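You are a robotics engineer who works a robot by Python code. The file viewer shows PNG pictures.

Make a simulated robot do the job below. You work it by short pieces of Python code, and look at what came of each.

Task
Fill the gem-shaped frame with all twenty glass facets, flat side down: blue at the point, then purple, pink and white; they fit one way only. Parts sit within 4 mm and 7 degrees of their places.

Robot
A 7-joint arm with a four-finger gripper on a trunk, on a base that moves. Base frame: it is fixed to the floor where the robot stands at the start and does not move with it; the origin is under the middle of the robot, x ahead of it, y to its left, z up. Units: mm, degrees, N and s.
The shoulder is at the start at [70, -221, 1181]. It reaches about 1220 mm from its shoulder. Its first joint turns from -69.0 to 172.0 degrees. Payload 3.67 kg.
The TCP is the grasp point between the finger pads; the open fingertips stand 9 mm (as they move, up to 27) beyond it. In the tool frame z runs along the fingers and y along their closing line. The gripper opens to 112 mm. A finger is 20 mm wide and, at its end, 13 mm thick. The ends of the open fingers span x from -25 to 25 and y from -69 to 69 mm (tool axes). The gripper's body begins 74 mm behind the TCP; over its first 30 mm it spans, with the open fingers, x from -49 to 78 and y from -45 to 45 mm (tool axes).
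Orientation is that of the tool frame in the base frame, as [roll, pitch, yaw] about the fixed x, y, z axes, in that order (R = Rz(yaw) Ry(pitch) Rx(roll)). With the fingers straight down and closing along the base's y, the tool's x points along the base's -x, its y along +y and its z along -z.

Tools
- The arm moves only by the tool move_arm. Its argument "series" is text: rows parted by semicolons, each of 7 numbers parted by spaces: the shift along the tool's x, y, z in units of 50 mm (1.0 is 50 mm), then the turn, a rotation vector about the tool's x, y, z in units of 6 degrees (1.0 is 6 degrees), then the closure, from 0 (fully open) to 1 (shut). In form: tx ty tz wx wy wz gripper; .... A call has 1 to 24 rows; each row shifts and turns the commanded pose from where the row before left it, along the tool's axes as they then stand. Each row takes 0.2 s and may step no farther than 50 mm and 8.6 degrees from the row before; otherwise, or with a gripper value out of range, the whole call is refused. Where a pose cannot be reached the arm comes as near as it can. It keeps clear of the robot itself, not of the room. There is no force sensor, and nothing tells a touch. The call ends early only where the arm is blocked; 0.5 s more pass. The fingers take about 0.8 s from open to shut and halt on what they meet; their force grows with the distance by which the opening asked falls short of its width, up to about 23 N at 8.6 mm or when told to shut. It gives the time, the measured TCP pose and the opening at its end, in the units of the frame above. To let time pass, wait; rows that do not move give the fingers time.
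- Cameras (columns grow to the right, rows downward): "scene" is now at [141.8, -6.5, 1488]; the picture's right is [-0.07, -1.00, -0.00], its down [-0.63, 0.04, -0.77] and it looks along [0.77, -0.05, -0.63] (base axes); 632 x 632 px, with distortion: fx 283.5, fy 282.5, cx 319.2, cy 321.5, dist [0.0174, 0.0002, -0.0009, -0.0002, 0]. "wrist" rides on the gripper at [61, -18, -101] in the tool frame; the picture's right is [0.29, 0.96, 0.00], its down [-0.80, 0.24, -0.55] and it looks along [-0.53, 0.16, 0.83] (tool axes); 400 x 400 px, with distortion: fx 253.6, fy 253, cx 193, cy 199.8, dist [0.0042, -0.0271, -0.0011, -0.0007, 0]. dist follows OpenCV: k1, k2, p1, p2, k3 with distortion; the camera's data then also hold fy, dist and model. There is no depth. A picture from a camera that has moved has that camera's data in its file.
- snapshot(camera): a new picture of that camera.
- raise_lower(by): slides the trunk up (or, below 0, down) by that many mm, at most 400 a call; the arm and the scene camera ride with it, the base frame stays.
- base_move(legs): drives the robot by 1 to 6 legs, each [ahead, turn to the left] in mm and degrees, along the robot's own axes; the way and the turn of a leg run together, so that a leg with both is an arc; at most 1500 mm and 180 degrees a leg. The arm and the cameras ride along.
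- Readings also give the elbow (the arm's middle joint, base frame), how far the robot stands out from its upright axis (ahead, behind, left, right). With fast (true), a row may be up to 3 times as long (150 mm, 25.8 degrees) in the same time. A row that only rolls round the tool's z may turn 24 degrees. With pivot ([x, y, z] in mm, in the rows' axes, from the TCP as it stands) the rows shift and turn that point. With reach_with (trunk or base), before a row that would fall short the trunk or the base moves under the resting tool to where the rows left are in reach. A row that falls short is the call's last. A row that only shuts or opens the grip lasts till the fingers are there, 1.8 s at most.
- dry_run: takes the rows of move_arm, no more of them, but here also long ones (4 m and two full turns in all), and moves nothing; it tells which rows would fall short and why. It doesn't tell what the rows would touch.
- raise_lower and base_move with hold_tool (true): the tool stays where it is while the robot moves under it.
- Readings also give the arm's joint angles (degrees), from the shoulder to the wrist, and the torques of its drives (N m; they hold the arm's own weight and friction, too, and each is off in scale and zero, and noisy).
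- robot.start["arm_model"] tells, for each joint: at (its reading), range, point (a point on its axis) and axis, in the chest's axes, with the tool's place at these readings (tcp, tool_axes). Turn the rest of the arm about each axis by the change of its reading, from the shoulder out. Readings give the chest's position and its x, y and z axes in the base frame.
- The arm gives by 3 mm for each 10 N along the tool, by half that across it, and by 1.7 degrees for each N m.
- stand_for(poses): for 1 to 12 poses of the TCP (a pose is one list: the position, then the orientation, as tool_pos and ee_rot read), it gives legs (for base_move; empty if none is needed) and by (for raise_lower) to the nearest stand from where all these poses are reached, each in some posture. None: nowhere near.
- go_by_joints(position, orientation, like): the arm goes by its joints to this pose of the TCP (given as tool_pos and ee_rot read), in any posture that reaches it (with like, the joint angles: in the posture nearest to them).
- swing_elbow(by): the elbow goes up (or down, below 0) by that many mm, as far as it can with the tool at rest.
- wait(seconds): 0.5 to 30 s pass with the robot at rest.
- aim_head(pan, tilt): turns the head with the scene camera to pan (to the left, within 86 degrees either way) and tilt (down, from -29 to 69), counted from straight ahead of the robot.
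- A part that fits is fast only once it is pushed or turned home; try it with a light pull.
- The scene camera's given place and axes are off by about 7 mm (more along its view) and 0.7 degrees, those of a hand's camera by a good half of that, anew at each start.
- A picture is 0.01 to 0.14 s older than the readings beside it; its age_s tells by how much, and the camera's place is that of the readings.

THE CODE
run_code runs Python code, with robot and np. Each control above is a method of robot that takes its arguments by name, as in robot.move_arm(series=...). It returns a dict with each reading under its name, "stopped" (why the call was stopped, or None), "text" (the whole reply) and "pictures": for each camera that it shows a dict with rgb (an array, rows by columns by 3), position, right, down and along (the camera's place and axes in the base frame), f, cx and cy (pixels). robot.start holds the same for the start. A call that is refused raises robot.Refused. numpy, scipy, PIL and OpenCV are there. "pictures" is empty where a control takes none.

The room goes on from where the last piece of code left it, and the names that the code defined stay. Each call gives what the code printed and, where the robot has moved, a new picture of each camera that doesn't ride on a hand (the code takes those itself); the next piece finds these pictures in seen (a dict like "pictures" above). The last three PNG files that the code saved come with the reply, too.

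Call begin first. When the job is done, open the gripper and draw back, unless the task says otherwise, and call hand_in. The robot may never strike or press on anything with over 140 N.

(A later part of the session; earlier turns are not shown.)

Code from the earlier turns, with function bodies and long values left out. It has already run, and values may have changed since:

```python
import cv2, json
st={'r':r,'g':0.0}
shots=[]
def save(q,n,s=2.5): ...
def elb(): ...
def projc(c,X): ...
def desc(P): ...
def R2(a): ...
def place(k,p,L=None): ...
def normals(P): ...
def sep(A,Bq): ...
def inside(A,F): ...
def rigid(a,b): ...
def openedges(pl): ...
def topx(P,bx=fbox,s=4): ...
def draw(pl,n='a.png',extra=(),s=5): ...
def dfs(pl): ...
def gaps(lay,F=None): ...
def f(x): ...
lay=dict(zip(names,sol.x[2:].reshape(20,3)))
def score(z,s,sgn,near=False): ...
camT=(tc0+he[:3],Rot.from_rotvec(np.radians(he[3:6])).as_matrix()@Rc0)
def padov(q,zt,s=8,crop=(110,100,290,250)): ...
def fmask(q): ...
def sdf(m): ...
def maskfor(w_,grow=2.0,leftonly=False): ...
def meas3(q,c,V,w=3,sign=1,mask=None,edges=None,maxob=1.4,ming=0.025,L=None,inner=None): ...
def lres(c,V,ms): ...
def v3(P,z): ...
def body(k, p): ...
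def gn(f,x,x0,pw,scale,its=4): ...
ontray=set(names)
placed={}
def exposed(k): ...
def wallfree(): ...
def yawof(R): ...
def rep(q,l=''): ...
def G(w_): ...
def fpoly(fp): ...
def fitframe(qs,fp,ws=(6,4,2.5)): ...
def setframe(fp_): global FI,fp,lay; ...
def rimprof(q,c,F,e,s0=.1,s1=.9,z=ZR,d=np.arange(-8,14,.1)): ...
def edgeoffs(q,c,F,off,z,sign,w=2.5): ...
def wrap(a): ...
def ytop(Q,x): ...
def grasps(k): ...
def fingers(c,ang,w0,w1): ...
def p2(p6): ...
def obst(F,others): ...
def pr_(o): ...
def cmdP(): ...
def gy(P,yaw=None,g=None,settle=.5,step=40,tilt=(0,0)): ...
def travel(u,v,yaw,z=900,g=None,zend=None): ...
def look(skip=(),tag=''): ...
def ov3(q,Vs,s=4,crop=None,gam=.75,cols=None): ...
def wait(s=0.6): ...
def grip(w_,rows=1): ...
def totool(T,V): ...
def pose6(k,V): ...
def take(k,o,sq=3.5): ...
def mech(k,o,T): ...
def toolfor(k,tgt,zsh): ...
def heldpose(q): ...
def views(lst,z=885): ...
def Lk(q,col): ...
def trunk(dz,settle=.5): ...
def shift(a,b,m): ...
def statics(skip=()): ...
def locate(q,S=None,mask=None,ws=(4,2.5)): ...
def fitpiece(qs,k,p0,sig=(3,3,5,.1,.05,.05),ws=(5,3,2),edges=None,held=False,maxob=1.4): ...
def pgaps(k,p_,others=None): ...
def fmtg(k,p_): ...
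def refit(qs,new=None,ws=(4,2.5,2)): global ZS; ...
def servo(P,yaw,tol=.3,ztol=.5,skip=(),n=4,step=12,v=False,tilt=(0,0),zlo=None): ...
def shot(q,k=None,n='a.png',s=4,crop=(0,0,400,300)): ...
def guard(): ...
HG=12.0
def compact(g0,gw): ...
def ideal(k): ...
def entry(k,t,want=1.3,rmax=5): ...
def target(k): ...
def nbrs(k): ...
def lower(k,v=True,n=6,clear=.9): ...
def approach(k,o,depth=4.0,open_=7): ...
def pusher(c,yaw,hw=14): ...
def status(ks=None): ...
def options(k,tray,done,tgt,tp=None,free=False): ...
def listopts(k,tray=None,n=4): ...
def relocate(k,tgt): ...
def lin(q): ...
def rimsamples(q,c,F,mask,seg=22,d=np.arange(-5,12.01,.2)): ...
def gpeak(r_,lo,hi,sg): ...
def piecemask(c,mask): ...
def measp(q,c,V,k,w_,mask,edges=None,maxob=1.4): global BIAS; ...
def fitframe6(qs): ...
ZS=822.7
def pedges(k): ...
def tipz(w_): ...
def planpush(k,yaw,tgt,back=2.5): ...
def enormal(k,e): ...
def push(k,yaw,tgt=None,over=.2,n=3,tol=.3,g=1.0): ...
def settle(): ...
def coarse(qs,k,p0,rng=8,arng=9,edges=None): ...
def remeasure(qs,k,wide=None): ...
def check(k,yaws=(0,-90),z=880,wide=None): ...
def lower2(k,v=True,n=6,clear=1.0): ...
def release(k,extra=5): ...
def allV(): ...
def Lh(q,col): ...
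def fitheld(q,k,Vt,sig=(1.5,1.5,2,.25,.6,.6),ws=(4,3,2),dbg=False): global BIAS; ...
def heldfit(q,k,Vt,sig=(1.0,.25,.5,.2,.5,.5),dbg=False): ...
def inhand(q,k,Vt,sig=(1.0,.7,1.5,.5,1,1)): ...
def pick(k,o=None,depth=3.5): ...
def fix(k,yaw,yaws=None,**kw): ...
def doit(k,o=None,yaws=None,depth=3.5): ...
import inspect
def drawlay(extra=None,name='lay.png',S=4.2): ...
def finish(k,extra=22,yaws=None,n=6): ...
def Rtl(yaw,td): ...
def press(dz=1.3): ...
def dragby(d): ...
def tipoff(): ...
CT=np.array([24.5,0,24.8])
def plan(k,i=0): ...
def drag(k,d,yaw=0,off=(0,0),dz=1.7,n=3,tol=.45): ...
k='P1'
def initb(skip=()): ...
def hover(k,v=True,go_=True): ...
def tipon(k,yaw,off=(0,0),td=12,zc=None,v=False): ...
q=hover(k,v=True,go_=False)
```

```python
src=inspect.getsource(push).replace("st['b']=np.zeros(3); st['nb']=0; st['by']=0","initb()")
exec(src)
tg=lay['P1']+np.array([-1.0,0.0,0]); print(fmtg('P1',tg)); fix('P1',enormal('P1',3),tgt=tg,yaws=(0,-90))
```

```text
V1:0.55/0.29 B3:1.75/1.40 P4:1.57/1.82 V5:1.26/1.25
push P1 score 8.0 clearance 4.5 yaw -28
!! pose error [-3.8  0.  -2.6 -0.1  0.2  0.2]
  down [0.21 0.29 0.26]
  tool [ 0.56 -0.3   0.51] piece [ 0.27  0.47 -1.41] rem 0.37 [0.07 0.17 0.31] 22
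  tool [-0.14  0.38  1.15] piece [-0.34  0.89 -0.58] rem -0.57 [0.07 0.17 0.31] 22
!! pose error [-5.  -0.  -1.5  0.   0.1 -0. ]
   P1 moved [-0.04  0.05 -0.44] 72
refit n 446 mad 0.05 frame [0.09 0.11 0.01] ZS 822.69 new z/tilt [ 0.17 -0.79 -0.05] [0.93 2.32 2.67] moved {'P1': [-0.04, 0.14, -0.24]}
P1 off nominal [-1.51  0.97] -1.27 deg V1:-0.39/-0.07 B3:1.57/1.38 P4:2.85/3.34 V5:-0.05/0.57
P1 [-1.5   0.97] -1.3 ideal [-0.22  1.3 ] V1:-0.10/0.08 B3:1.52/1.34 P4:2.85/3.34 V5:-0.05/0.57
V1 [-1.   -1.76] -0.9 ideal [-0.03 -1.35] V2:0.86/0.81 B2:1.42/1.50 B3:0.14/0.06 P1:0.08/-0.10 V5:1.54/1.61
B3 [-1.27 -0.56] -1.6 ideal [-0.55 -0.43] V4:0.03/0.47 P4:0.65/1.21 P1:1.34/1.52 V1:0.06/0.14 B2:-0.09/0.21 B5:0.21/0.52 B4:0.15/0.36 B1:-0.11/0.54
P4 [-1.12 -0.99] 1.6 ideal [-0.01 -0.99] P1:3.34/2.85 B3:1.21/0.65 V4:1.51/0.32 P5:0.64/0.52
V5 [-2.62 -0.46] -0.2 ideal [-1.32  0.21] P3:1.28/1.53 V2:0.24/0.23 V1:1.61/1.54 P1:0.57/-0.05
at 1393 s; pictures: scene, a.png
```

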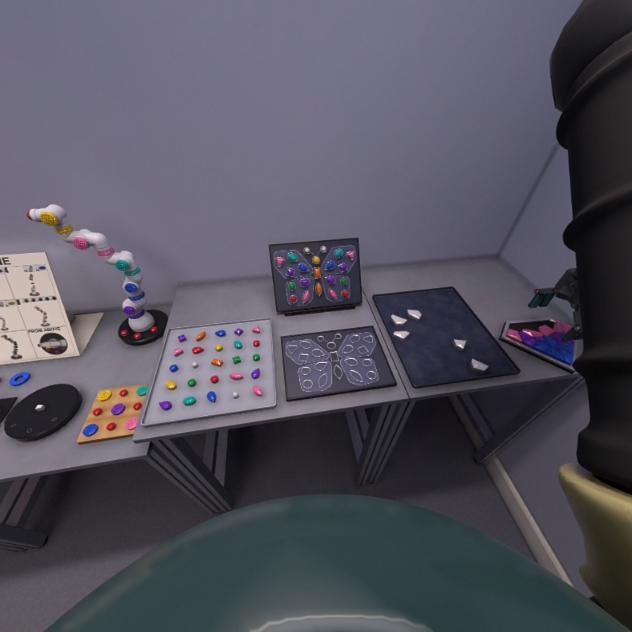

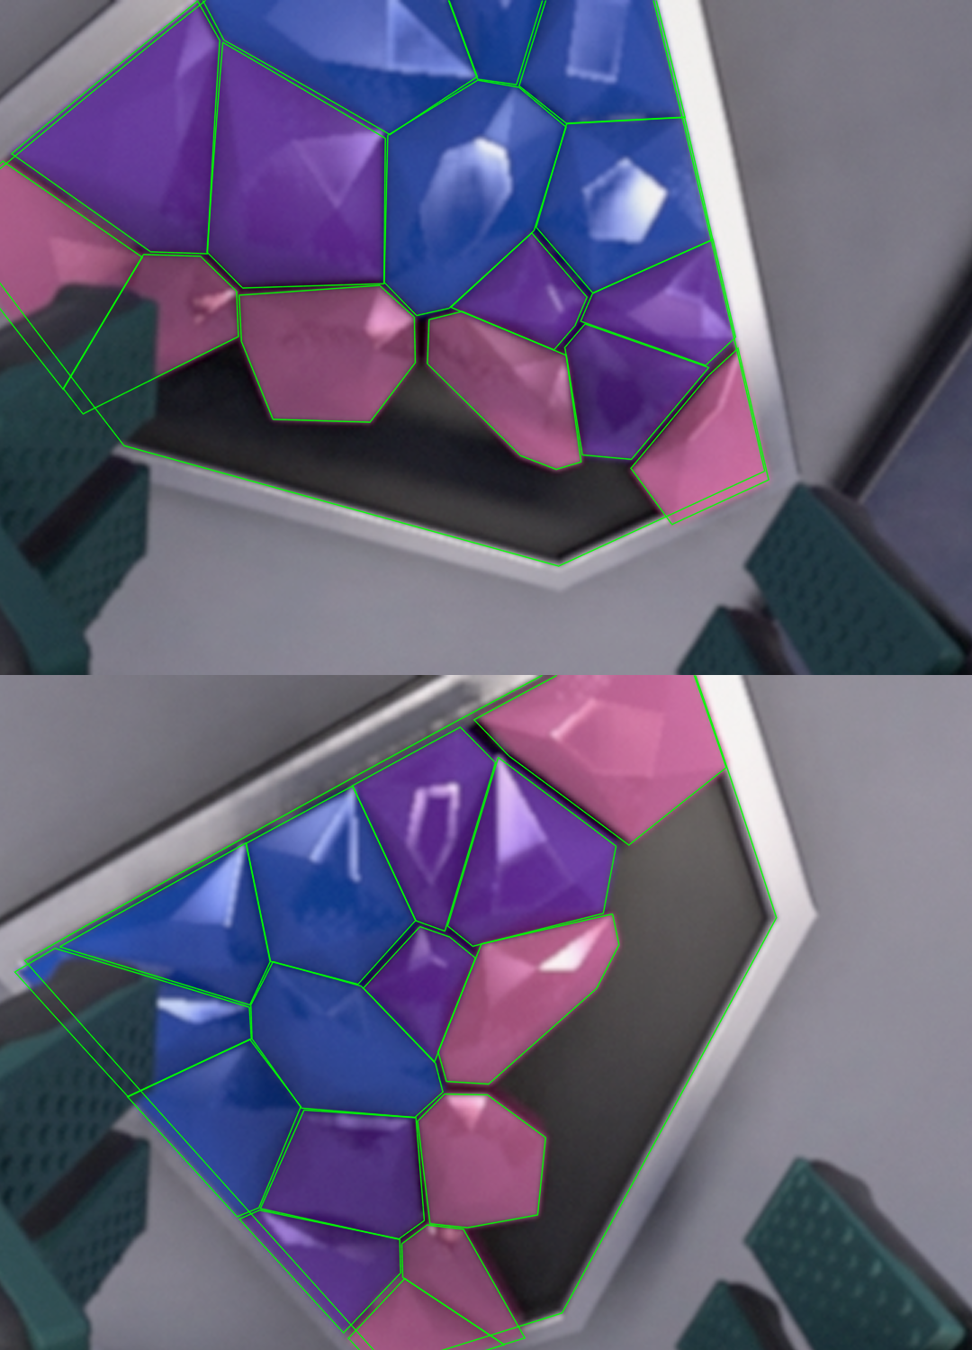

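```python
from scipy.optimize import linprog
Ws=['W1','W2','W3','W4','W5']
def lpall(last,ks,lim=2.3,g0=.15,base=None):
    base=dict(placed) if base is None else base
    def allg(x):
        O=dict(base)
        for i,k in enumerate(ks): p_=lay[k]+x[3*i:3*i+3]*[1,1,np.pi/180]; O[k]=np.r_[p_[:2],np.degrees(p_[2]),ZS,0,0]
        G_=[];L=[]
        for k in ks:
            g,lab=pgaps(k,p2(O[k]),{j:v for j,v in O.items() if j!=k}); G_+=list(g); L+=[(k==last or l==last) for l in lab]
        return np.array(G_),np.array(L)
    n=3*len(ks); g,L=allg(np.zeros(n)); J=np.array([(allg(np.eye(n)[i]*1e-3)[0]-g)/1e-3 for i in range(n)]).T
    A=np.c_[-J,L*1.]; b=g-(~L)*g0
    r=linprog(np.r_[np.zeros(n),-1],A_ub=A,b_ub=b,bounds=[(-lim,lim),(-lim,lim),(-1.5,1.5)]*len(ks)+[(None,3)])
    return r.x[-1],{k:r.x[3*i:3*i+3].round(2).tolist() for i,k in enumerate(ks)}
for w in Ws: print(w,lpall(w,Ws))
for w in Ws: 
    t=ideal(w); en=entry(w,t); print(w,(t-lay[w]).round(2),'entry',(en-lay[w]).round(2),fmtg(w,en)); listopts(w)
drawlay()
```

```text
W1 (np.float64(0.7401950007562365), {'W1': [-0.36, -0.31, -0.15], 'W2': [0.19, 0.11, -0.13], 'W3': [-0.43, -0.64, 1.5], 'W4': [-1.08, 1.39, 1.5], 'W5': [-0.38, -0.16, 1.5]})
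W2 (np.float64(0.43352819105571394), {'W1': [-0.25, -0.1, 1.5], 'W2': [-1.19, -0.4, 1.5], 'W3': [-0.4, 0.68, 1.5], 'W4': [-0.65, 2.17, 1.5], 'W5': [-0.34, 1.16, 1.5]})
W3 (np.float64(1.3141121677186787), {'W1': [0.24, -0.11, -0.12], 'W2': [-1.35, -1.07, 0.82], 'W3': [-1.07, -0.94, -1.09], 'W4': [-2.3, -0.18, -0.91], 'W5': [0.16, -1.83, -0.14]})
W4 (np.float64(1.8295929862401408), {'W1': [-0.45, 0.58, -0.15], 'W2': [0.01, -0.11, -0.47], 'W3': [0.28, 0.81, -0.44], 'W4': [-0.49, 0.12, -0.25], 'W5': [0.19, -0.71, -0.14]})
W5 (np.float64(1.1498448895313496), {'W1': [-0.53, 0.54, 0.22], 'W2': [0.19, 0.05, -0.13], 'W3': [-1.61, 1.32, 0.42], 'W4': [-0.79, 1.35, 0.61], 'W5': [-0.77, 0.91, -0.14]})
W1 [-1.57 -0.71  0.01] entry [-0.34 -0.3  -0.  ] P3:0.75/0.91 V5:3.10/3.26 P1:0.88/0.76 w4:0.73/0.71 w3:0.74/0.72
   W1 e 0 pad w 31.0 m 12.6 pm 4.0 span 32.8 off -9.0 cl 10.4 tin 61.5 h 14.0 y0 42.6 y1 -42.1 sc 9.7
   W1 e 0 gap w 29.3 m 17.0 pm 5.0 span 32.8 off -2.4 cl 9.6 tin 56.5 h 14.0 y0 42.6 y1 -42.1 sc 9.3
   W1 e 1 pad w 43.3 m 1.7 pm 4.0 span 21.8 off 4.7 cl 9.6 tin 43.8 h 14.0 y0 -40.4 y1 -125.1 sc 2.1
   W1 e 1 pad w 43.3 m 1.7 pm 4.0 span 21.8 off 4.7 cl 9.6 tin 43.8 h 14.0 y0 139.6 y1 54.9 sc 2.0
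W2 [-1.19  0.33  0.  ] entry [-1.24 -0.67  0.01] P4:0.42/0.76 P5:0.47/0.51 w3:1.28/1.76 w2:0.41/0.50
   W2 e 3 pad w 31.1 m 16.0 pm 4.0 span 38.7 off -9.3 cl 8.4 tin -13.2 h 14.0 y0 51.3 y1 -49.2 sc 9.1
   W2 e 3 gap w 27.3 m 24.0 pm 5.0 span 45.6 off 0.6 cl 4.5 tin -4.4 h 14.0 y0 51.3 y1 -49.2 sc 8.9
   W2 e 0 pad w 38.4 m 3.8 pm 4.0 span 19.8 off 12.1 cl 2.9 tin 0.3 h 14.0 y0 9.3 y1 -91.3 sc 2.5
   W2 e 2 pad w 44.4 m 4.0 pm 4.0 span 13.4 off -15.2 cl 2.8 tin 3.2 h 14.0 y0 128.2 y1 27.7 sc 1.5
W3 [-1.77 -0.29  0.01] entry [-0.93 -0.83 -0.01] P1:1.39/1.30 w3:1.36/1.29
   W3 e 3 pad w 27.2 m 7.0 pm 7.0 span 20.0 off -16.0 cl 14.5 tin -19.5 h 5.0 y0 85.3 y1 -53.5 sc 10.1
   W3 e 3 pad w 27.2 m 7.0 pm 7.0 span 20.0 off -16.0 cl 14.5 tin -19.5 h 5.0 y0 -94.7 y1 126.5 sc 9.4
   W3 e 3 gap w 23.0 m 16.6 pm 5.0 span 33.7 off 1.4 cl 12.2 tin -2.0 h 14.0 y0 85.3 y1 -53.5 sc 8.7
   W3 e 3 gap w 23.0 m 16.6 pm 5.0 span 33.7 off 1.4 cl 12.2 tin -2.0 h 14.0 y0 -94.7 y1 126.5 sc 8.0
W4 [-1.47 -0.19  0.01] entry [-1.08 -0.27  0.01] P1:2.36/1.30 P4:1.31/1.68
   W4 e 1 pad w 29.2 m 14.3 pm 4.0 span 32.8 off 5.2 cl 11.9 tin 61.3 h 14.0 y0 138.4 y1 -53.7 sc 9.8
   W4 e 2 pad w 29.5 m 14.4 pm 4.0 span 32.5 off -5.4 cl 16.0 tin 63.6 h 14.0 y0 74.5 y1 -117.7 sc 9.5
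   W4 e 2 pad w 29.5 m 14.4 pm 4.0 span 32.5 off -5.4 cl 16.0 tin 63.6 h 14.0 y0 -105.5 y1 62.3 sc 9.5
   W4 e 1 pad w 29.2 m 14.3 pm 4.0 span 32.8 off 5.2 cl 11.9 tin 61.3 h 14.0 y0 -41.6 y1 126.3 sc 9.4
W5 [-1.56  0.11  0.01] entry [-1.07  2.45  0.01] P4:1.33/1.99 w3:1.33/1.64
   W5 e 2 pad w 37.8 m 10.0 pm 10.0 span 20.0 off -20.6 cl 17.4 tin -4.1 h 5.0 y0 -59.9 y1 -16.9 sc 11.8
   W5 e 0 pad w 38.6 m 8.0 pm 8.0 span 19.2 off 16.3 cl 10.3 tin 8.0 h 5.0 y0 -13.9 y1 29.1 sc 11.6
   W5 e 3 pad w 26.9 m 10.3 pm 4.0 span 39.2 off 0.4 cl 20.0 tin -13.8 h 14.0 y0 45.8 y1 88.8 sc 9.7
   W5 e 3 pad w 26.9 m 10.3 pm 4.0 span 39.2 off 0.4 cl 20.0 tin -13.8 h 14.0 y0 -134.2 y1 -91.2 sc 9.6
at 1393 s; pictures: lay.png
```

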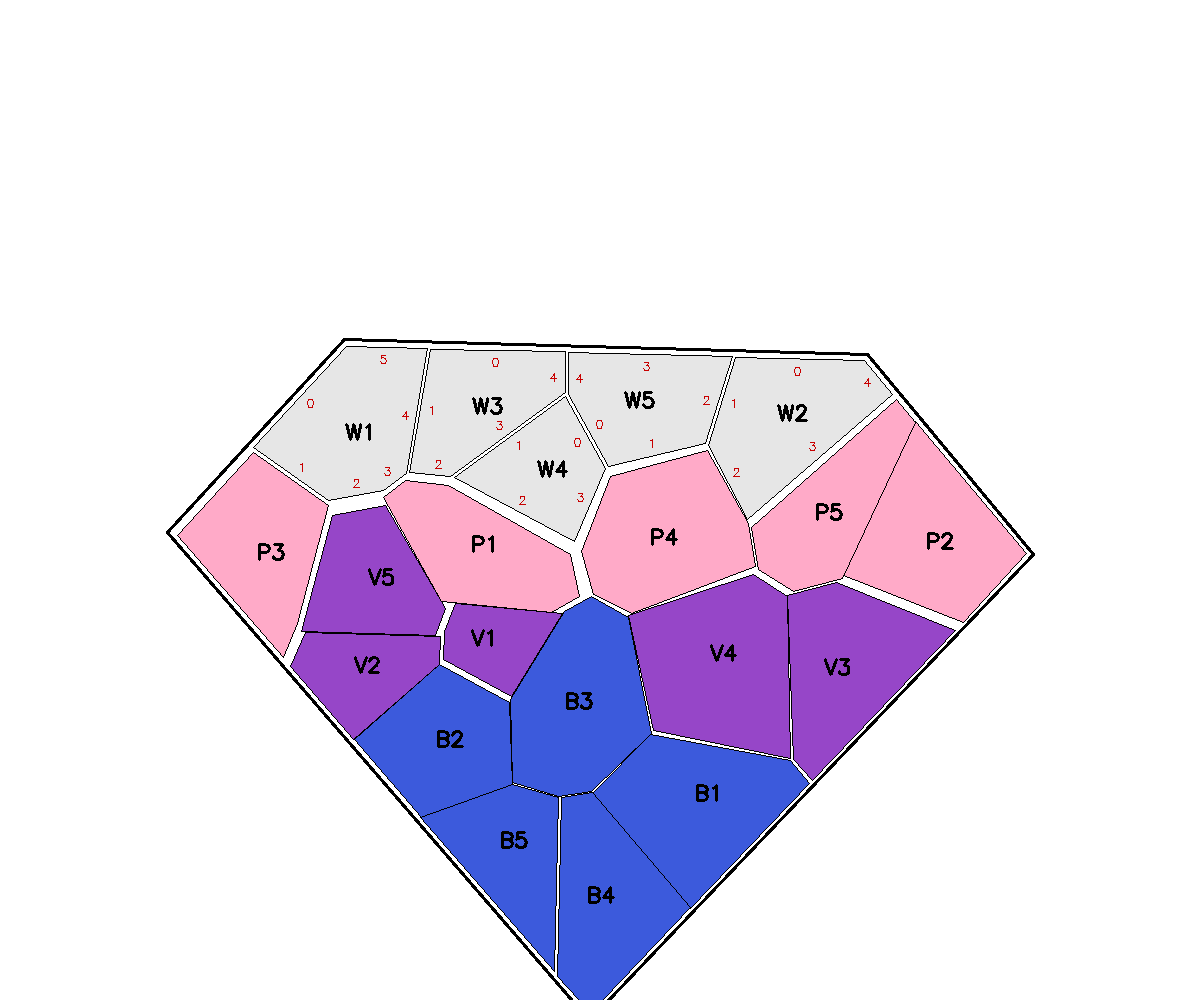

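```python
def lpmove(last,ks,lim=2.2,g0=.05,cost=.05,wallbonus=0.,base=None,cap=1.4):
    """translate ks (already placed) a little to open the hole for last"""
    base=dict(placed) if base is None else base
    def allg(x):
        O=dict(base)
        for i,k in enumerate(ks): O[k]=base[k]+np.r_[x[2*i:2*i+2],0,0,0,0]
        p_=lay[last]+x[-3:]*[1,1,np.pi/180]; G_=[];L=[]
        for k in ks: g,lab=pgaps(k,p2(O[k]),{j:v for j,v in O.items() if j!=k}); G_+=list(g); L+=[0]*len(g)
        g,lab=pgaps(last,p_,O); G_+=[a+wallbonus*(l[0]=='w') for a,l in zip(g,lab)]; L+=[1]*len(g)
        return np.array(G_),np.array(L)
    m=2*len(ks); n=m+3; g,L=allg(np.zeros(n)); J=np.array([(allg(np.eye(n)[i]*1e-3)[0]-g)/1e-3 for i in range(n)]).T
    A=np.c_[-J,L*1.,np.zeros((len(g),m))]; b=g-(L==0)*np.minimum(g0,g)
    E=np.eye(n)[:m]; A=np.r_[A,np.c_[E,np.zeros(m),-np.eye(m)],np.c_[-E,np.zeros(m),-np.eye(m)]]; b=np.r_[b,np.zeros(2*m)]
    bd=[]
    for k in ks:
        o_=base[k][:2]-lay[k][:2]; bd+=[(min(0,-lim-o_[0]),max(0,lim-o_[0])),(min(0,-lim-o_[1]),max(0,lim-o_[1]))]
    r=linprog(np.r_[np.zeros(n),-1,np.full(m,cost)],A_ub=A,b_ub=b,bounds=bd+[(-3,3),(-3,3),(-2,2),(None,cap)]+[(0,None)]*m)
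    return round(r.x[n],2),{k:r.x[2*i:2*i+2].round(2).tolist() for i,k in enumerate(ks)},r.x[m:n].round(2)
print(lpmove('W2',['P4'])); print(lpmove('W2',['P4','P5'])); print(lpmove('W2',['P4','P5','P2']))
print(lpmove('W1',['P1'])); print(lpmove('W1',['P3'])); print(lpmove('W1',['P1','P3']))
status(['P4','P5','P2','P1','P3'])
```

```text
(np.float64(1.39), {'P4': [1.0, 3.14]}, array([-1.33,  0.81,  0.82]))
(np.float64(1.4), {'P4': [1.0, 3.14], 'P5': [-0.05, 0.02]}, array([-1.34,  0.8 ,  0.82]))
(np.float64(1.4), {'P4': [1.0, 3.14], 'P5': [-0.05, 0.02], 'P2': [-0.0, -0.0]}, array([-1.34,  0.8 ,  0.82]))
(np.float64(1.14), {'P1': [-0.0, -2.6]}, array([-0.8 , -1.62, -0.12]))
(np.float64(0.74), {'P3': [-0.0, -0.0]}, array([-0.36, -0.31, -0.15]))
(np.float64(1.19), {'P1': [-0.0, -2.6], 'P3': [-0.2, -0.0]}, array([-0.84, -1.49, -0.12]))
P4 [-1.12 -0.99] 1.6 ideal [-0.01 -0.99] P1:3.34/2.85 B3:1.21/0.65 V4:1.51/0.32 P5:0.64/0.52
P5 [-0.93 -0.84] 0.7 ideal [ 0.05 -1.31] V4:1.77/1.59 V3:0.57/0.56 P2:-0.08/-0.07 P4:0.52/0.64 w2:0.39/0.37
P2 [ 0.03 -0.37] 0.6 ideal [ 0.97 -1.22] P5:-0.07/-0.08 V3:2.48/2.17 w1:-0.10/0.10 w2:-0.08/0.23
P1 [-1.5   0.97] -1.3 ideal [-0.22  1.3 ] V1:-0.10/0.08 B3:1.52/1.34 P4:2.85/3.34 V5:-0.05/0.57
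P3 [-0.55 -0.42] 0.1 ideal [0.83 0.64] V2:2.49/2.54 V5:1.53/1.28 w4:1.06/1.18 w0:0.18/0.29
at 1393 s; pictures: none, as the robot has not moved
```

```python
drag('P4',(1.0,2.65),yaw=-45); check('P4',(-90,0)); status(['P4','P5','P1','V4','B3'])
t=lay['W2']+[-1.2,.3,0]; en=entry('W2',t); print((en-lay['W2']).round(2),fmtg('W2',en))
```

```text
!! pose error [-5.5 -1.6 -2.5 -0.2  0.1  0.4]
!! pose error [-4.1 -1.4 -1.9  0.2  0.2  0.4]
!! pose error [-4.9 -0.9 -1.9  0.2  0.2  0.4]
pressed [ 1.   -0.11 -0.3 ] (119, 0.05, array([0.21, 0.12, 0.31]))
!! pose error [-4.3 -1.5  0.6  0.2  0.3  0.2]
tool moved [-0.17  2.28  0.31] piece [ 0.    2.13 -0.01] 21 [0.2  0.1  0.63]
tool moved [1.37 3.42 0.23] piece [1.46 3.28 0.06] 21 [0.2  0.1  0.62]
!! pose error [-4.9 -2.5 -1.7 -0.1 -0.   0. ]
   P4 moved [ 0.18 -0.03 -0.09] 90
refit n 447 mad 0.05 frame [ 0.04 -0.05  0.02] ZS 822.68 new z/tilt [-0.27  0.42 -0.62] [0.34 0.71 1.27] moved {'P4': [-0.07, -0.13, 0.1]}
P4 off nominal [0.4  2.16] 1.60 deg P1:0.57/0.11 B3:1.13/0.55 V4:4.04/2.81 P5:3.47/3.37
P4 [0.4  2.16] 1.6 ideal [1.51 2.16] P1:0.57/0.11 B3:1.13/0.55 V4:4.04/2.82 P5:3.43/3.34
P5 [-1.03 -0.78] 0.9 ideal [-0.05 -1.24] V4:1.74/1.53 V3:0.53/0.48 P2:-0.01/-0.10 P4:3.34/3.43 w2:0.51/0.52
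P1 [-1.56  0.91] -1.0 ideal [-0.27  1.25] V1:-0.03/0.04 B3:1.52/1.31 P4:0.11/0.57 V5:0.10/0.56
V4 [-1.55 -0.03] -0.8 ideal [-0.75 -0.21] B3:0.46/0.02 B1:0.44/1.01 V3:-0.10/0.58 P5:1.53/1.74 P4:2.82/4.04
B3 [-1.31 -0.5 ] -1.6 ideal [-0.59 -0.37] V4:0.02/0.46 P4:0.55/1.13 P1:1.31/1.52 V1:0.06/0.14 B2:-0.10/0.21 B5:0.21/0.52 B4:0.15/0.36 B1:-0.11/0.54
[-1.29  0.59  0.02] P4:1.38/1.66 P5:1.30/1.30 w3:1.29/1.90 w2:1.36/1.49
at 1417 s; pictures: scene, b.png, a.png
```

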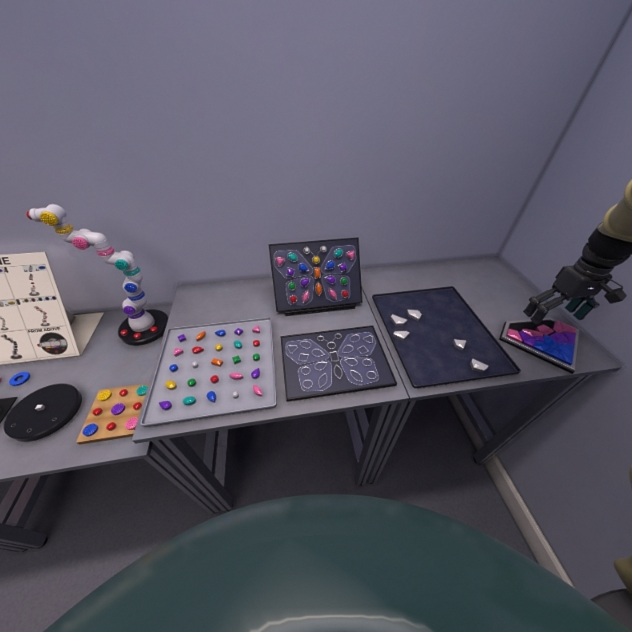

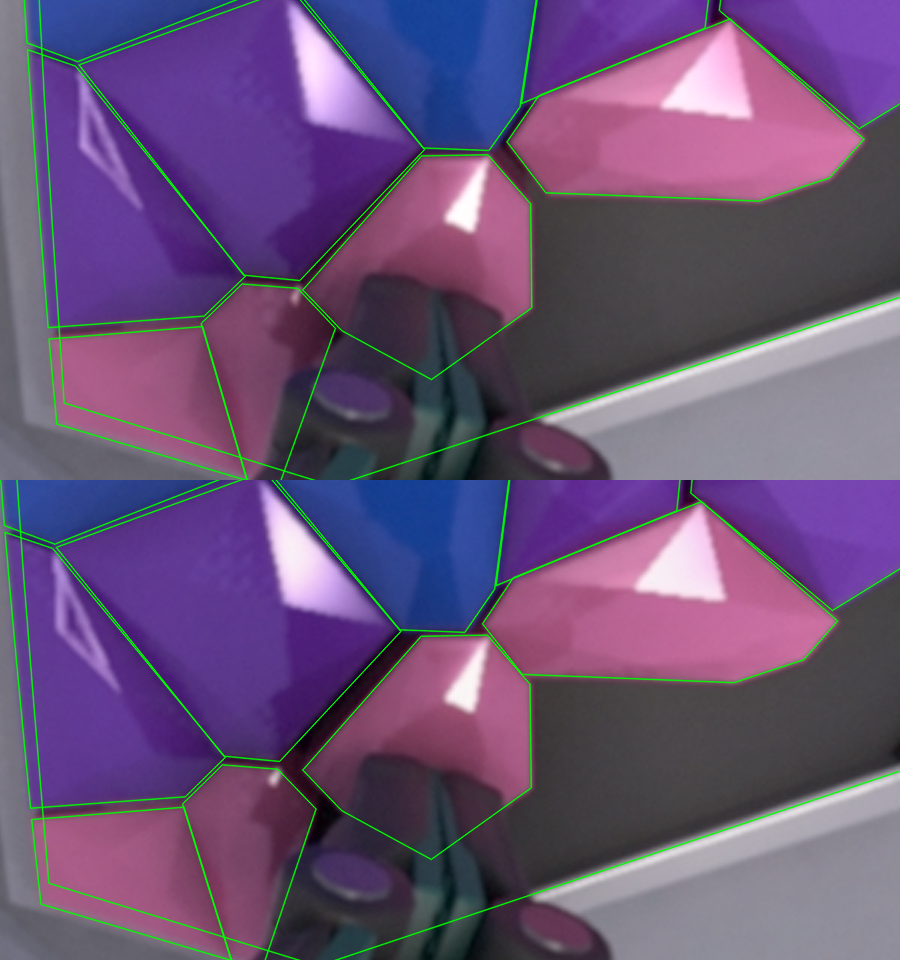

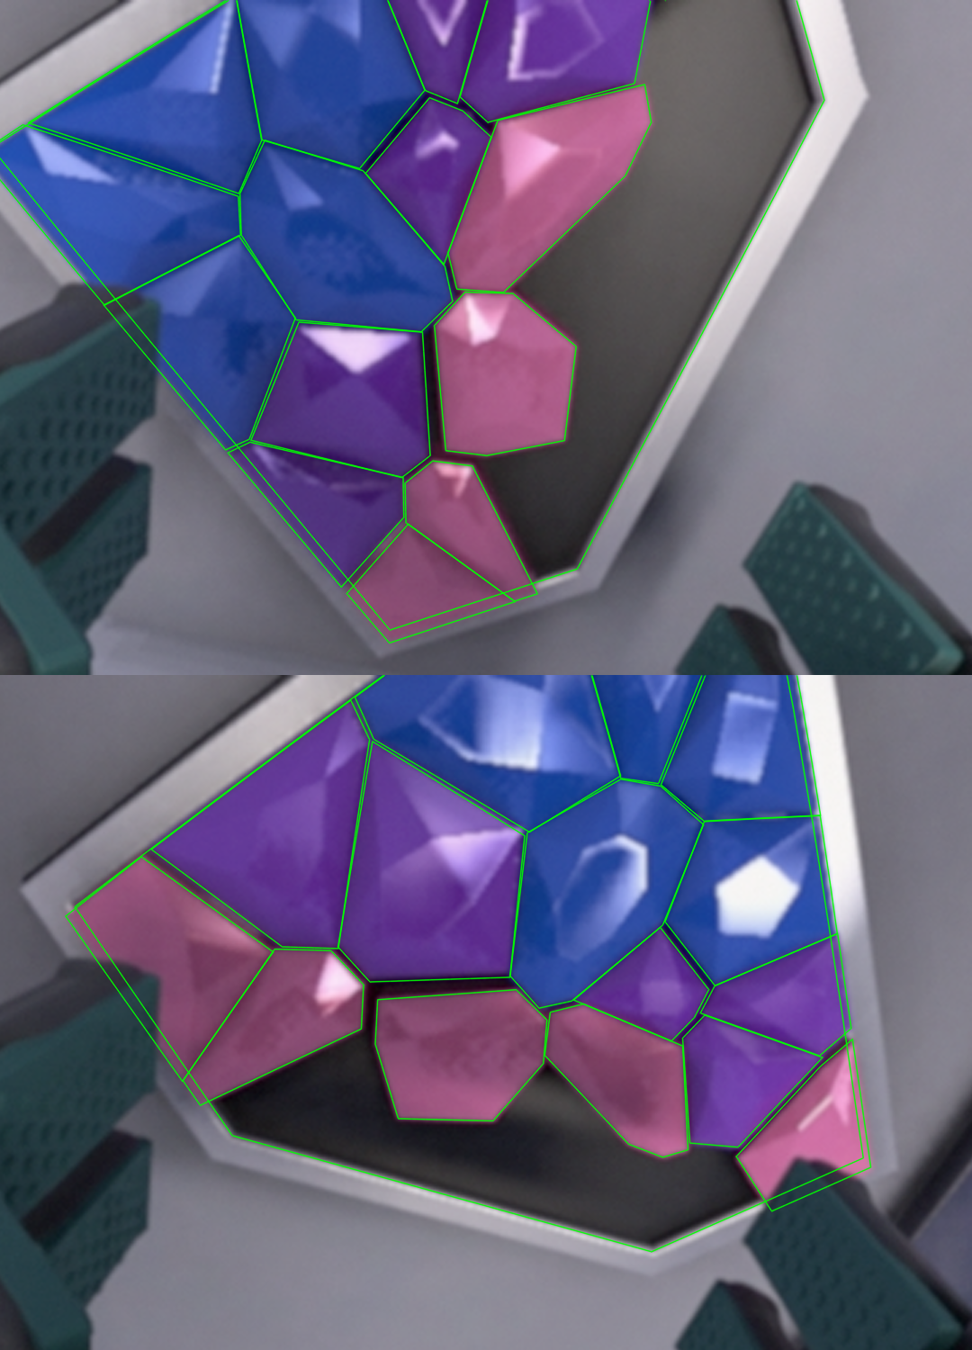

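```python
k='W2'; st['force']={k:lay[k]+[-1.2,.3,0]}; t,en=target(k); o=options(k,ontray,{j:p2(v) for j,v in placed.items()},t)[0]
pick(k,o); q=hover(k,v=True); print('elbow',elb().round(0))
save(ov3(q,allV()+[body(k,heldpose(q))],3,(0,0,400,300)),'b.png',.8)
```

```text
W2 e 3 pad w 31.1 m 16.0 pm 4.0 span 38.7 off -9.3 cl 8.4 tin -13.2 h 14.0 y0 51.3 y1 -49.4 sc 9.1
!! pose error [-4.7  2.2 -2.8 -0.  -0.  -0.1]
!! pose error [-4.8 -0.1 -2.8 -0.  -0.  -0.1]
W2 moved [-0.01  0.01 -0.02] 69 0.05 | !! pose error [-3.8  0.7 -3.5 -0.2  0.1  0.2]
!! pose error [-4.8  1.5 -1.9  0.1  0.   0.1]
!! pose error [-5.3 -0.1 -2.1  0.1  0.  -0. ]
!! pose error [-5.8  0.4 -2.5 -0.1 -0.   0.2]
at grasp [-0.33  0.43 -0.11] (215, 0.06)
closed w 30.9 of 31.1 shift [-0.6   0.14  0.65] 78 0.11 [0.06 0.07 0.27]
!! pose error [-4.5  1.2 -2.8 -0.1  0.1  0.2]
lifted w 30.9 slip [ 0.06 -0.11 -0.58 -0.06  0.61 -0.49] 75 0.18 [0.15 0.1  0.3  0.39 0.68 0.49] shoulder z in tool 23.55
in hand vs grasp model [-0.22  0.19 -0.2   0.03  0.23 -0.28] 75 0.19 [0.09 0.07 0.25] | at closing [-0.26  0.31 -0.01]
target [-1.2  0.3] P4:1.42/2.04 P5:0.77/1.57 w3:1.50/1.57 w2:1.28/1.23 | entry [-1.29  0.59] P4:1.38/1.66 P5:1.30/1.30 w3:1.29/1.90 w2:1.36/1.49
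bias [ 3.49 -1.07  0.31]
   servo [ 752.6 -738.9  863.2] [-0.57 -0.39 -0.03] 0.24 n 152 mad 0.06 [0.08 0.07 0.24]
slip [ 0.52  0.27  0.13 -0.04 -0.71  2.56] 60 {'F': 60, 'V5': 4, 'P4': 47, 'P1': 41} w 30.9
elbow [ 578. -403. 1381.]
at 1440 s; pictures: scene, h.png, b.png
```

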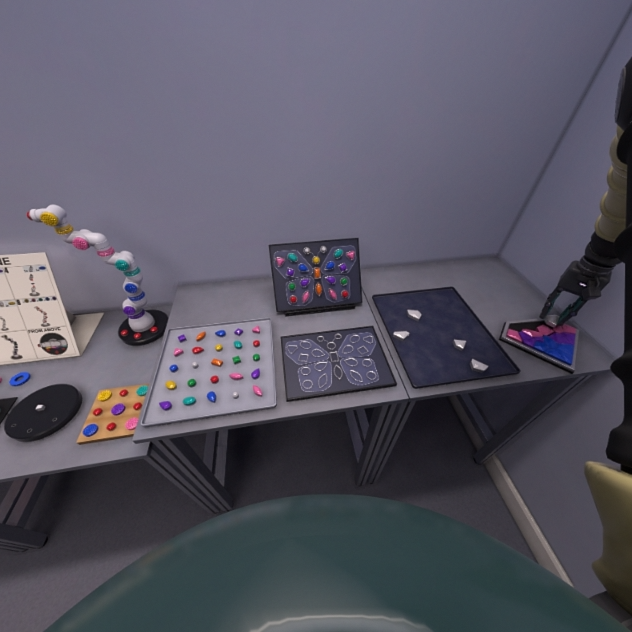

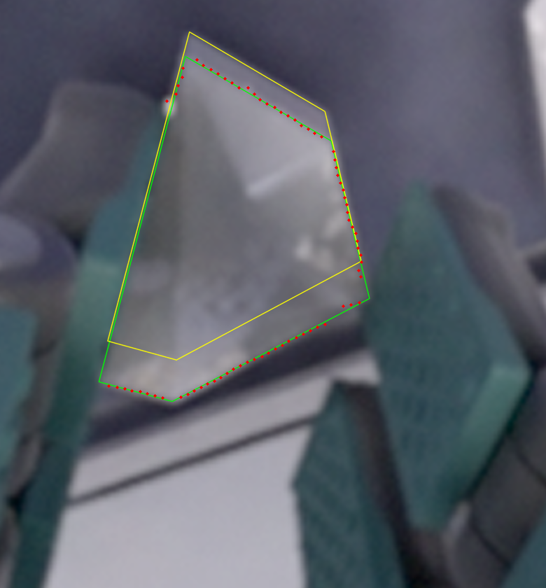

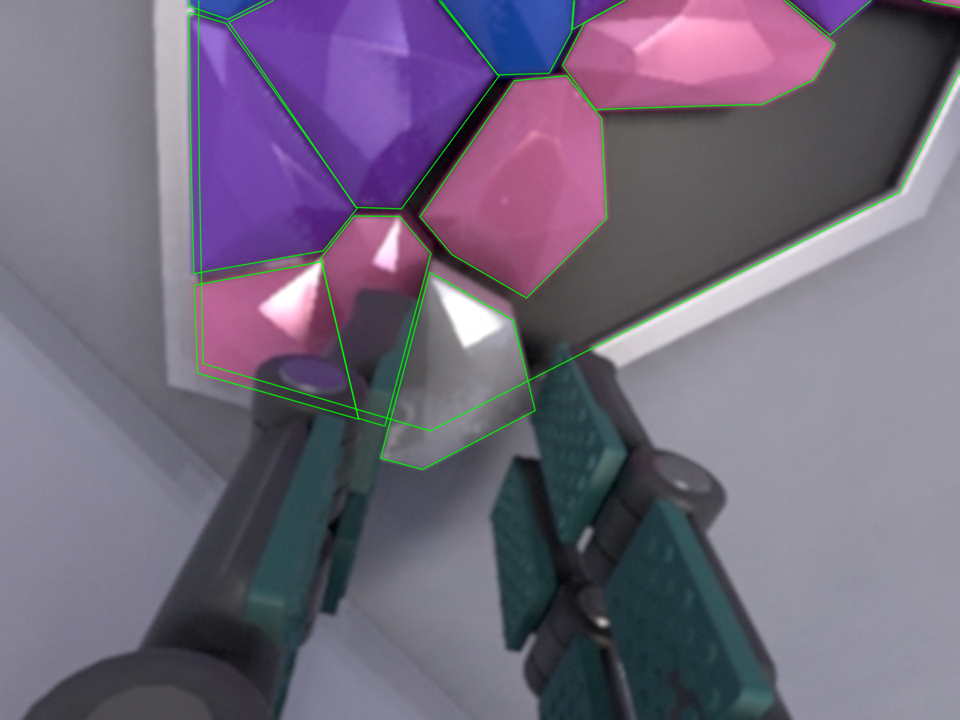

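```python
qs_=[s for s in shots[-8:] if abs(s['w']-30.9)<1]
def crop(q,box=(110,80,270,230),s=4): return cv2.resize(np.ascontiguousarray(q['rgb'][box[1]:box[3],box[0]:box[2]]),None,fx=s,fy=s,interpolation=cv2.INTER_CUBIC)
def heldov(q,Vt,box=(110,80,270,230),s=4):
    im=crop(q,box,s)
    for V,c in ((Vt,(0,255,0)),(Vt+[0,0,HG],(255,255,0))):
        uv=(projc(camT,V)-box[:2]+.5)*s-.5
        for p_ in uv: cv2.circle(im,tuple(np.round(p_).astype(int)),2,c,-1)
    return im
print(len(qs_)); save(np.hstack([heldov(qs_[1],st['held'][1]),heldov(qs_[-2],st['held'][1]),heldov(qs_[-1],st['held'][1])]),'a.png',1)
for s in qs_[1:]: print(inhand(s,k,st['held'][1])[1].round(2))
```

```text
4
[ 0.03 -0.01 -0.09 -0.09  0.52 -0.31]
[ 0.83  0.41 -0.86 -0.23 -0.39  2.51]
[ 0.52  0.27  0.13 -0.04 -0.71  2.56]
at 1440 s; pictures: a.png
```

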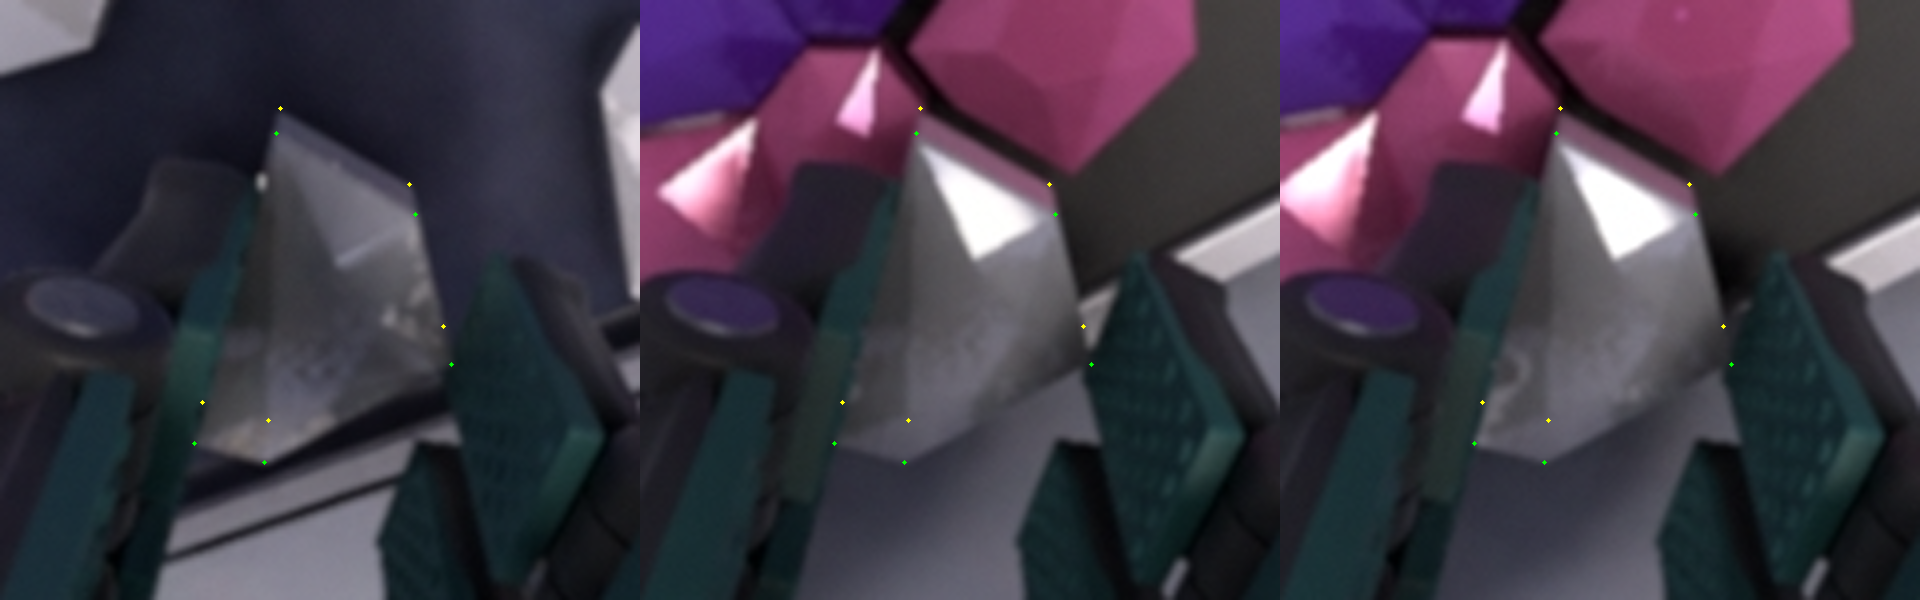

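```python
q0=shots[-1]; q,ok=lower2(k,n=4); print(ok)
save(np.hstack([heldov(q0,st['held'][1]),heldov(q,st['held'][1])]),'a.png',1)
```

```text
obstacle 14 drop 6.8
   servo [ 752.6 -738.9  859.5] [-0.03 -0.26 -0.61] -0.23 n 140 mad 0.05 [0.08 0.08 0.28]
!! pose error [-4.8  0.5 -1.  -0.   0.   0.1]
in mouth [-0.06 -0.03 -0.46] slip [ 0.53  0.31  0.46 -0.43 -2.13  2.21] P4:1.32/1.66 P5:1.16/1.32 w3:1.41/1.91 w2:1.42/1.52
False
at 1442 s; pictures: scene, a.png
```

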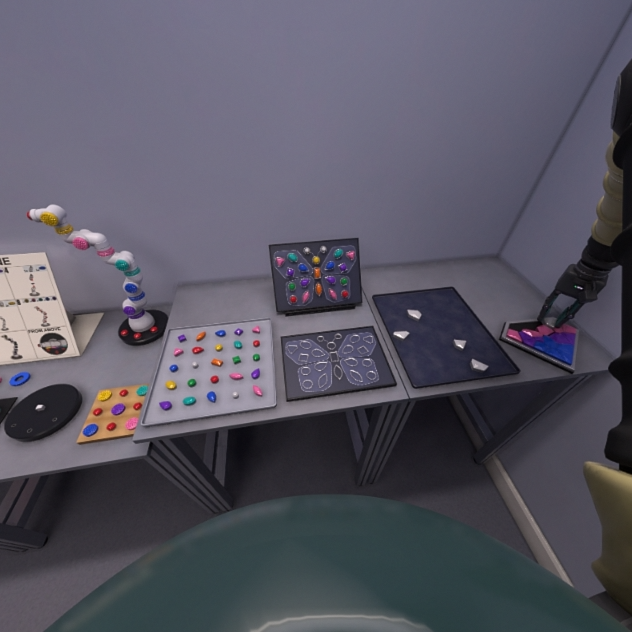

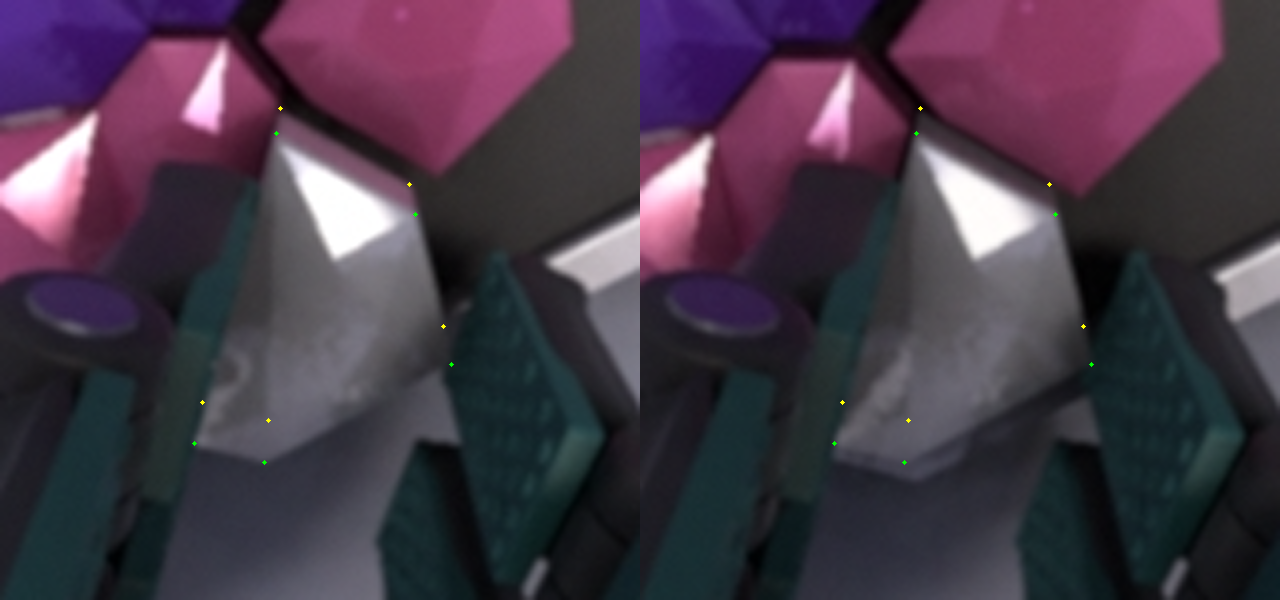

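```python
def letgo(k,extra=20,yaws=(0,-90)):
    a=ov3(shots[-1],allV()+[body(k,st['hp'])],3,(0,60,400,250))
    release(k,extra=min(extra,66-st['o']['w'])); save(np.vstack([a,ov3(st['qr'],allV(),3,(0,60,400,250))]),'b.png',.8)
    check(k,yaws); status([k]+nbrs(k)); print([(e,round(enormal(k,e))) for e in exposed(k)])
letgo(k,yaws=(-90,0))
```

```text
tool at opening [-0.45  0.2  -0.62]
!! pose error [-3.6  0.4 -3.2 -0.2 -0.   0.2]
!! pose error [-3.6 -1.7 -3.1 -0.1  0.1  0. ]
   P4 moved [-0.04  0.57 -0.28] 64
   W2 moved [-0.16 -0.04  1.43] 32
refit n 281 mad 0.05 frame [-0.15  0.    0.  ] ZS 822.68 new z/tilt [-0.34 -0.49 -0.4 ] [0.79 2.6  2.  ] moved {'P4': [-0.05, -0.33, -0.04], 'W2': [-0.06, -0.29, 0.87]}
W2 off nominal [-1.41  0.23] 3.09 deg P4:2.41/1.84 P5:1.71/0.04 w3:0.76/2.49 w2:0.78/1.29
W2 [-1.41  0.23] 3.1 ideal [-0.22 -0.1 ] P4:2.41/1.84 P5:1.71/0.02 w3:0.76/2.49 w2:0.78/1.29
P4 [0.45 2.4 ] 1.3 ideal [1.56 2.4 ] W2:1.84/2.41 P1:0.29/-0.05 B3:0.91/0.39 V4:3.92/2.88 P5:3.68/3.64
P5 [-0.87 -0.77] 0.9 ideal [ 0.11 -1.23] V4:1.74/1.53 V3:0.54/0.49 P2:0.01/-0.10 W2:0.02/1.71 P4:3.64/3.68 w2:0.42/0.42
[(1, 73)]
at 1454 s; pictures: scene, b.png, a.png
```

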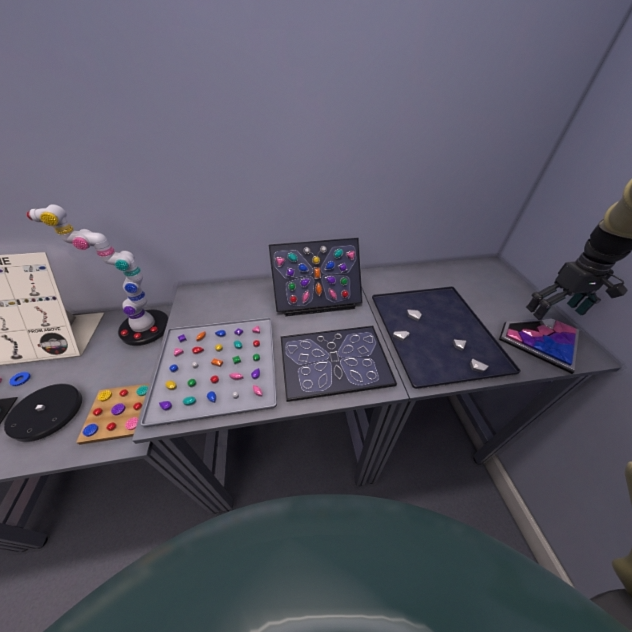

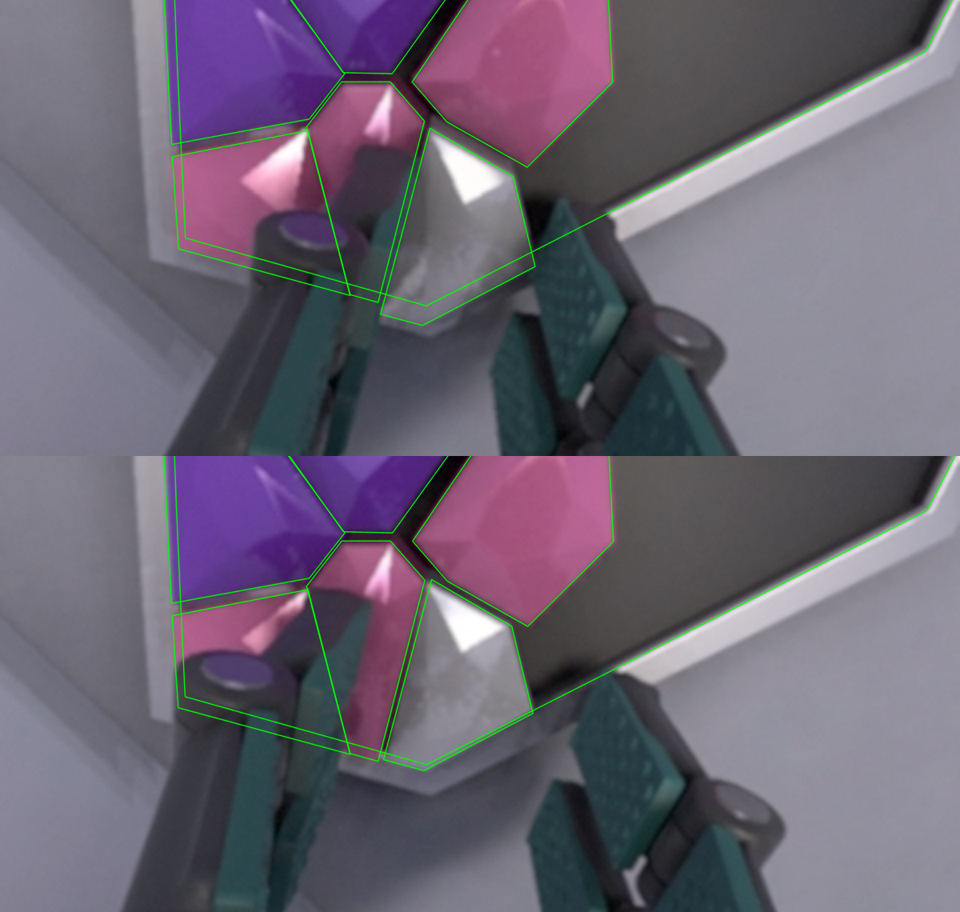

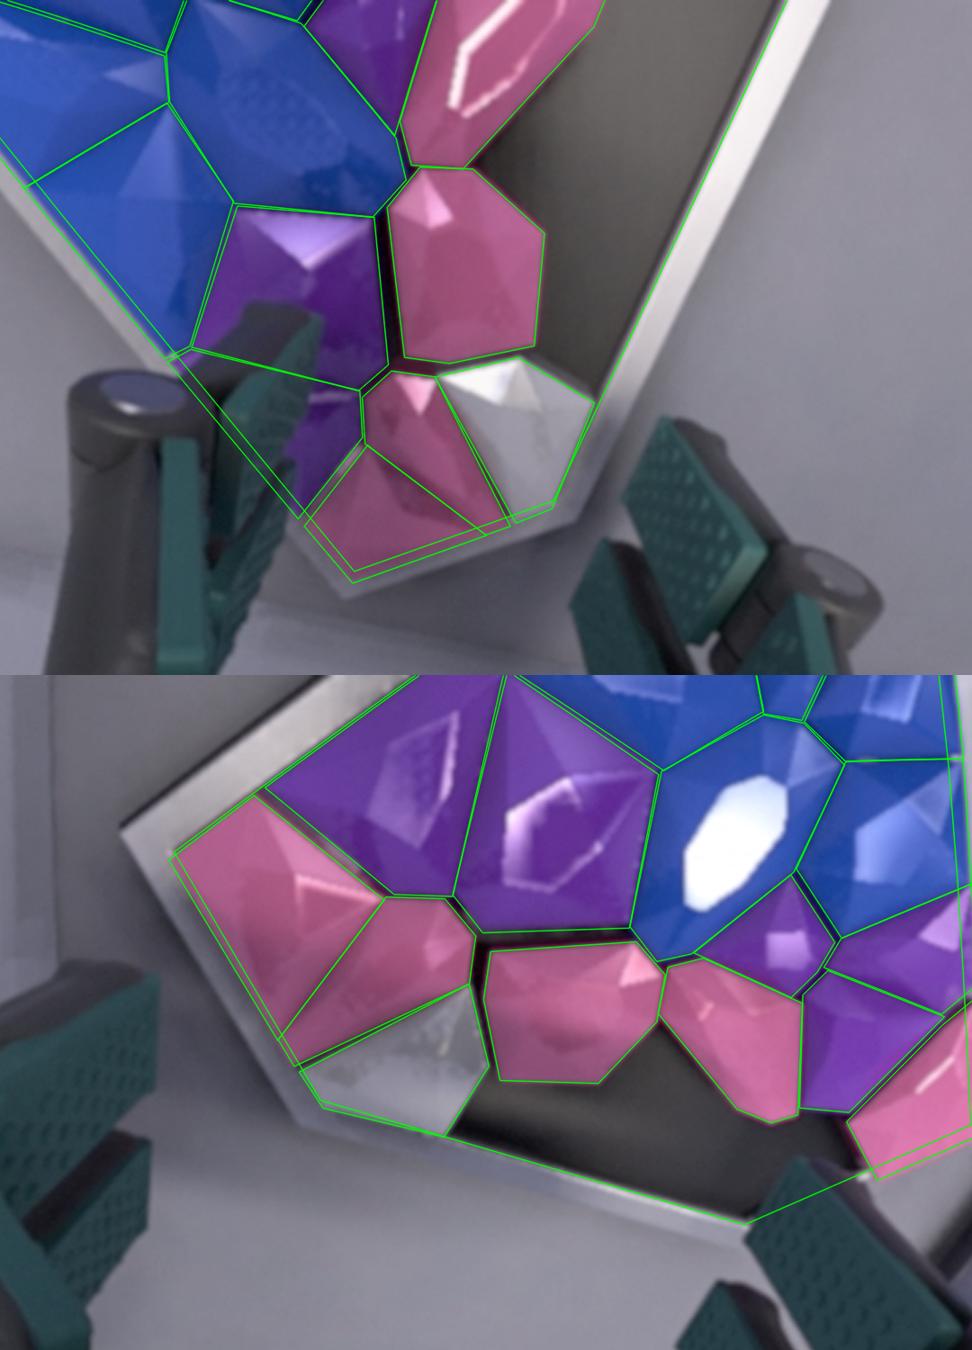

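```python
drag('P4',(-1.6,-3.0),yaw=-45); check('P4',(-90,0)); status(['P4','P5','P1','W2'])
print(lpmove('W1',['P1'])); print(lpmove('W1',['P1','P3']))
```

```text
!! pose error [-5.  -0.8  1.2 -0.   0.1  0.3]
pressed [-1.26  0.4   0.14] (126, 0.09, array([0.21, 0.12, 0.3 ]))
tool moved [-1.06 -3.67 -0.22] piece [-2.11 -3.85  0.7 ] 21 [0.2  0.1  0.63]
   P4 moved [ 0.14  0.12 -0.02] 62
refit n 332 mad 0.05 frame [ 0.16  0.   -0.  ] ZS 822.67 new z/tilt [-0.09 -0.57  0.07] [0.62 1.63 1.98] moved {'P4': [0.08, -0.18, -0.06]}
P4 off nominal [-1.59 -1.52] 1.90 deg W2:-0.39/-0.14 P1:3.67/3.20 B3:1.11/0.48 V4:1.02/-0.36 P5:0.10/-0.05
P4 [-1.6  -1.51] 1.9 ideal [-0.49 -1.51] W2:-0.12/0.13 P1:3.66/3.19 B3:1.10/0.47 V4:1.11/-0.14 P5:0.10/-0.05
P5 [-1.02 -0.76] 0.9 ideal [-0.04 -1.23] V4:1.82/1.65 V3:0.54/0.50 P2:0.01/-0.10 W2:0.22/1.70 P4:-0.05/0.10 w2:0.52/0.52
P1 [-1.42  0.99] -0.8 ideal [-0.14  1.32] V1:0.17/0.15 B3:1.74/1.50 P4:3.19/3.66 V5:0.10/0.42
W2 [-1.24  0.03] 2.8 ideal [-0.05 -0.3 ] P4:0.13/-0.12 P5:1.70/0.22 w3:0.67/2.25 w2:0.56/1.02
(np.float64(1.14), {'P1': [-0.0, -2.89]}, array([-0.8 , -1.92, -0.12]))
(np.float64(1.25), {'P1': [-0.0, -2.89], 'P3': [-0.44, -0.0]}, array([-0.9 , -1.61, -0.12]))
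at 1478 s; pictures: scene, b.png, a.png
```

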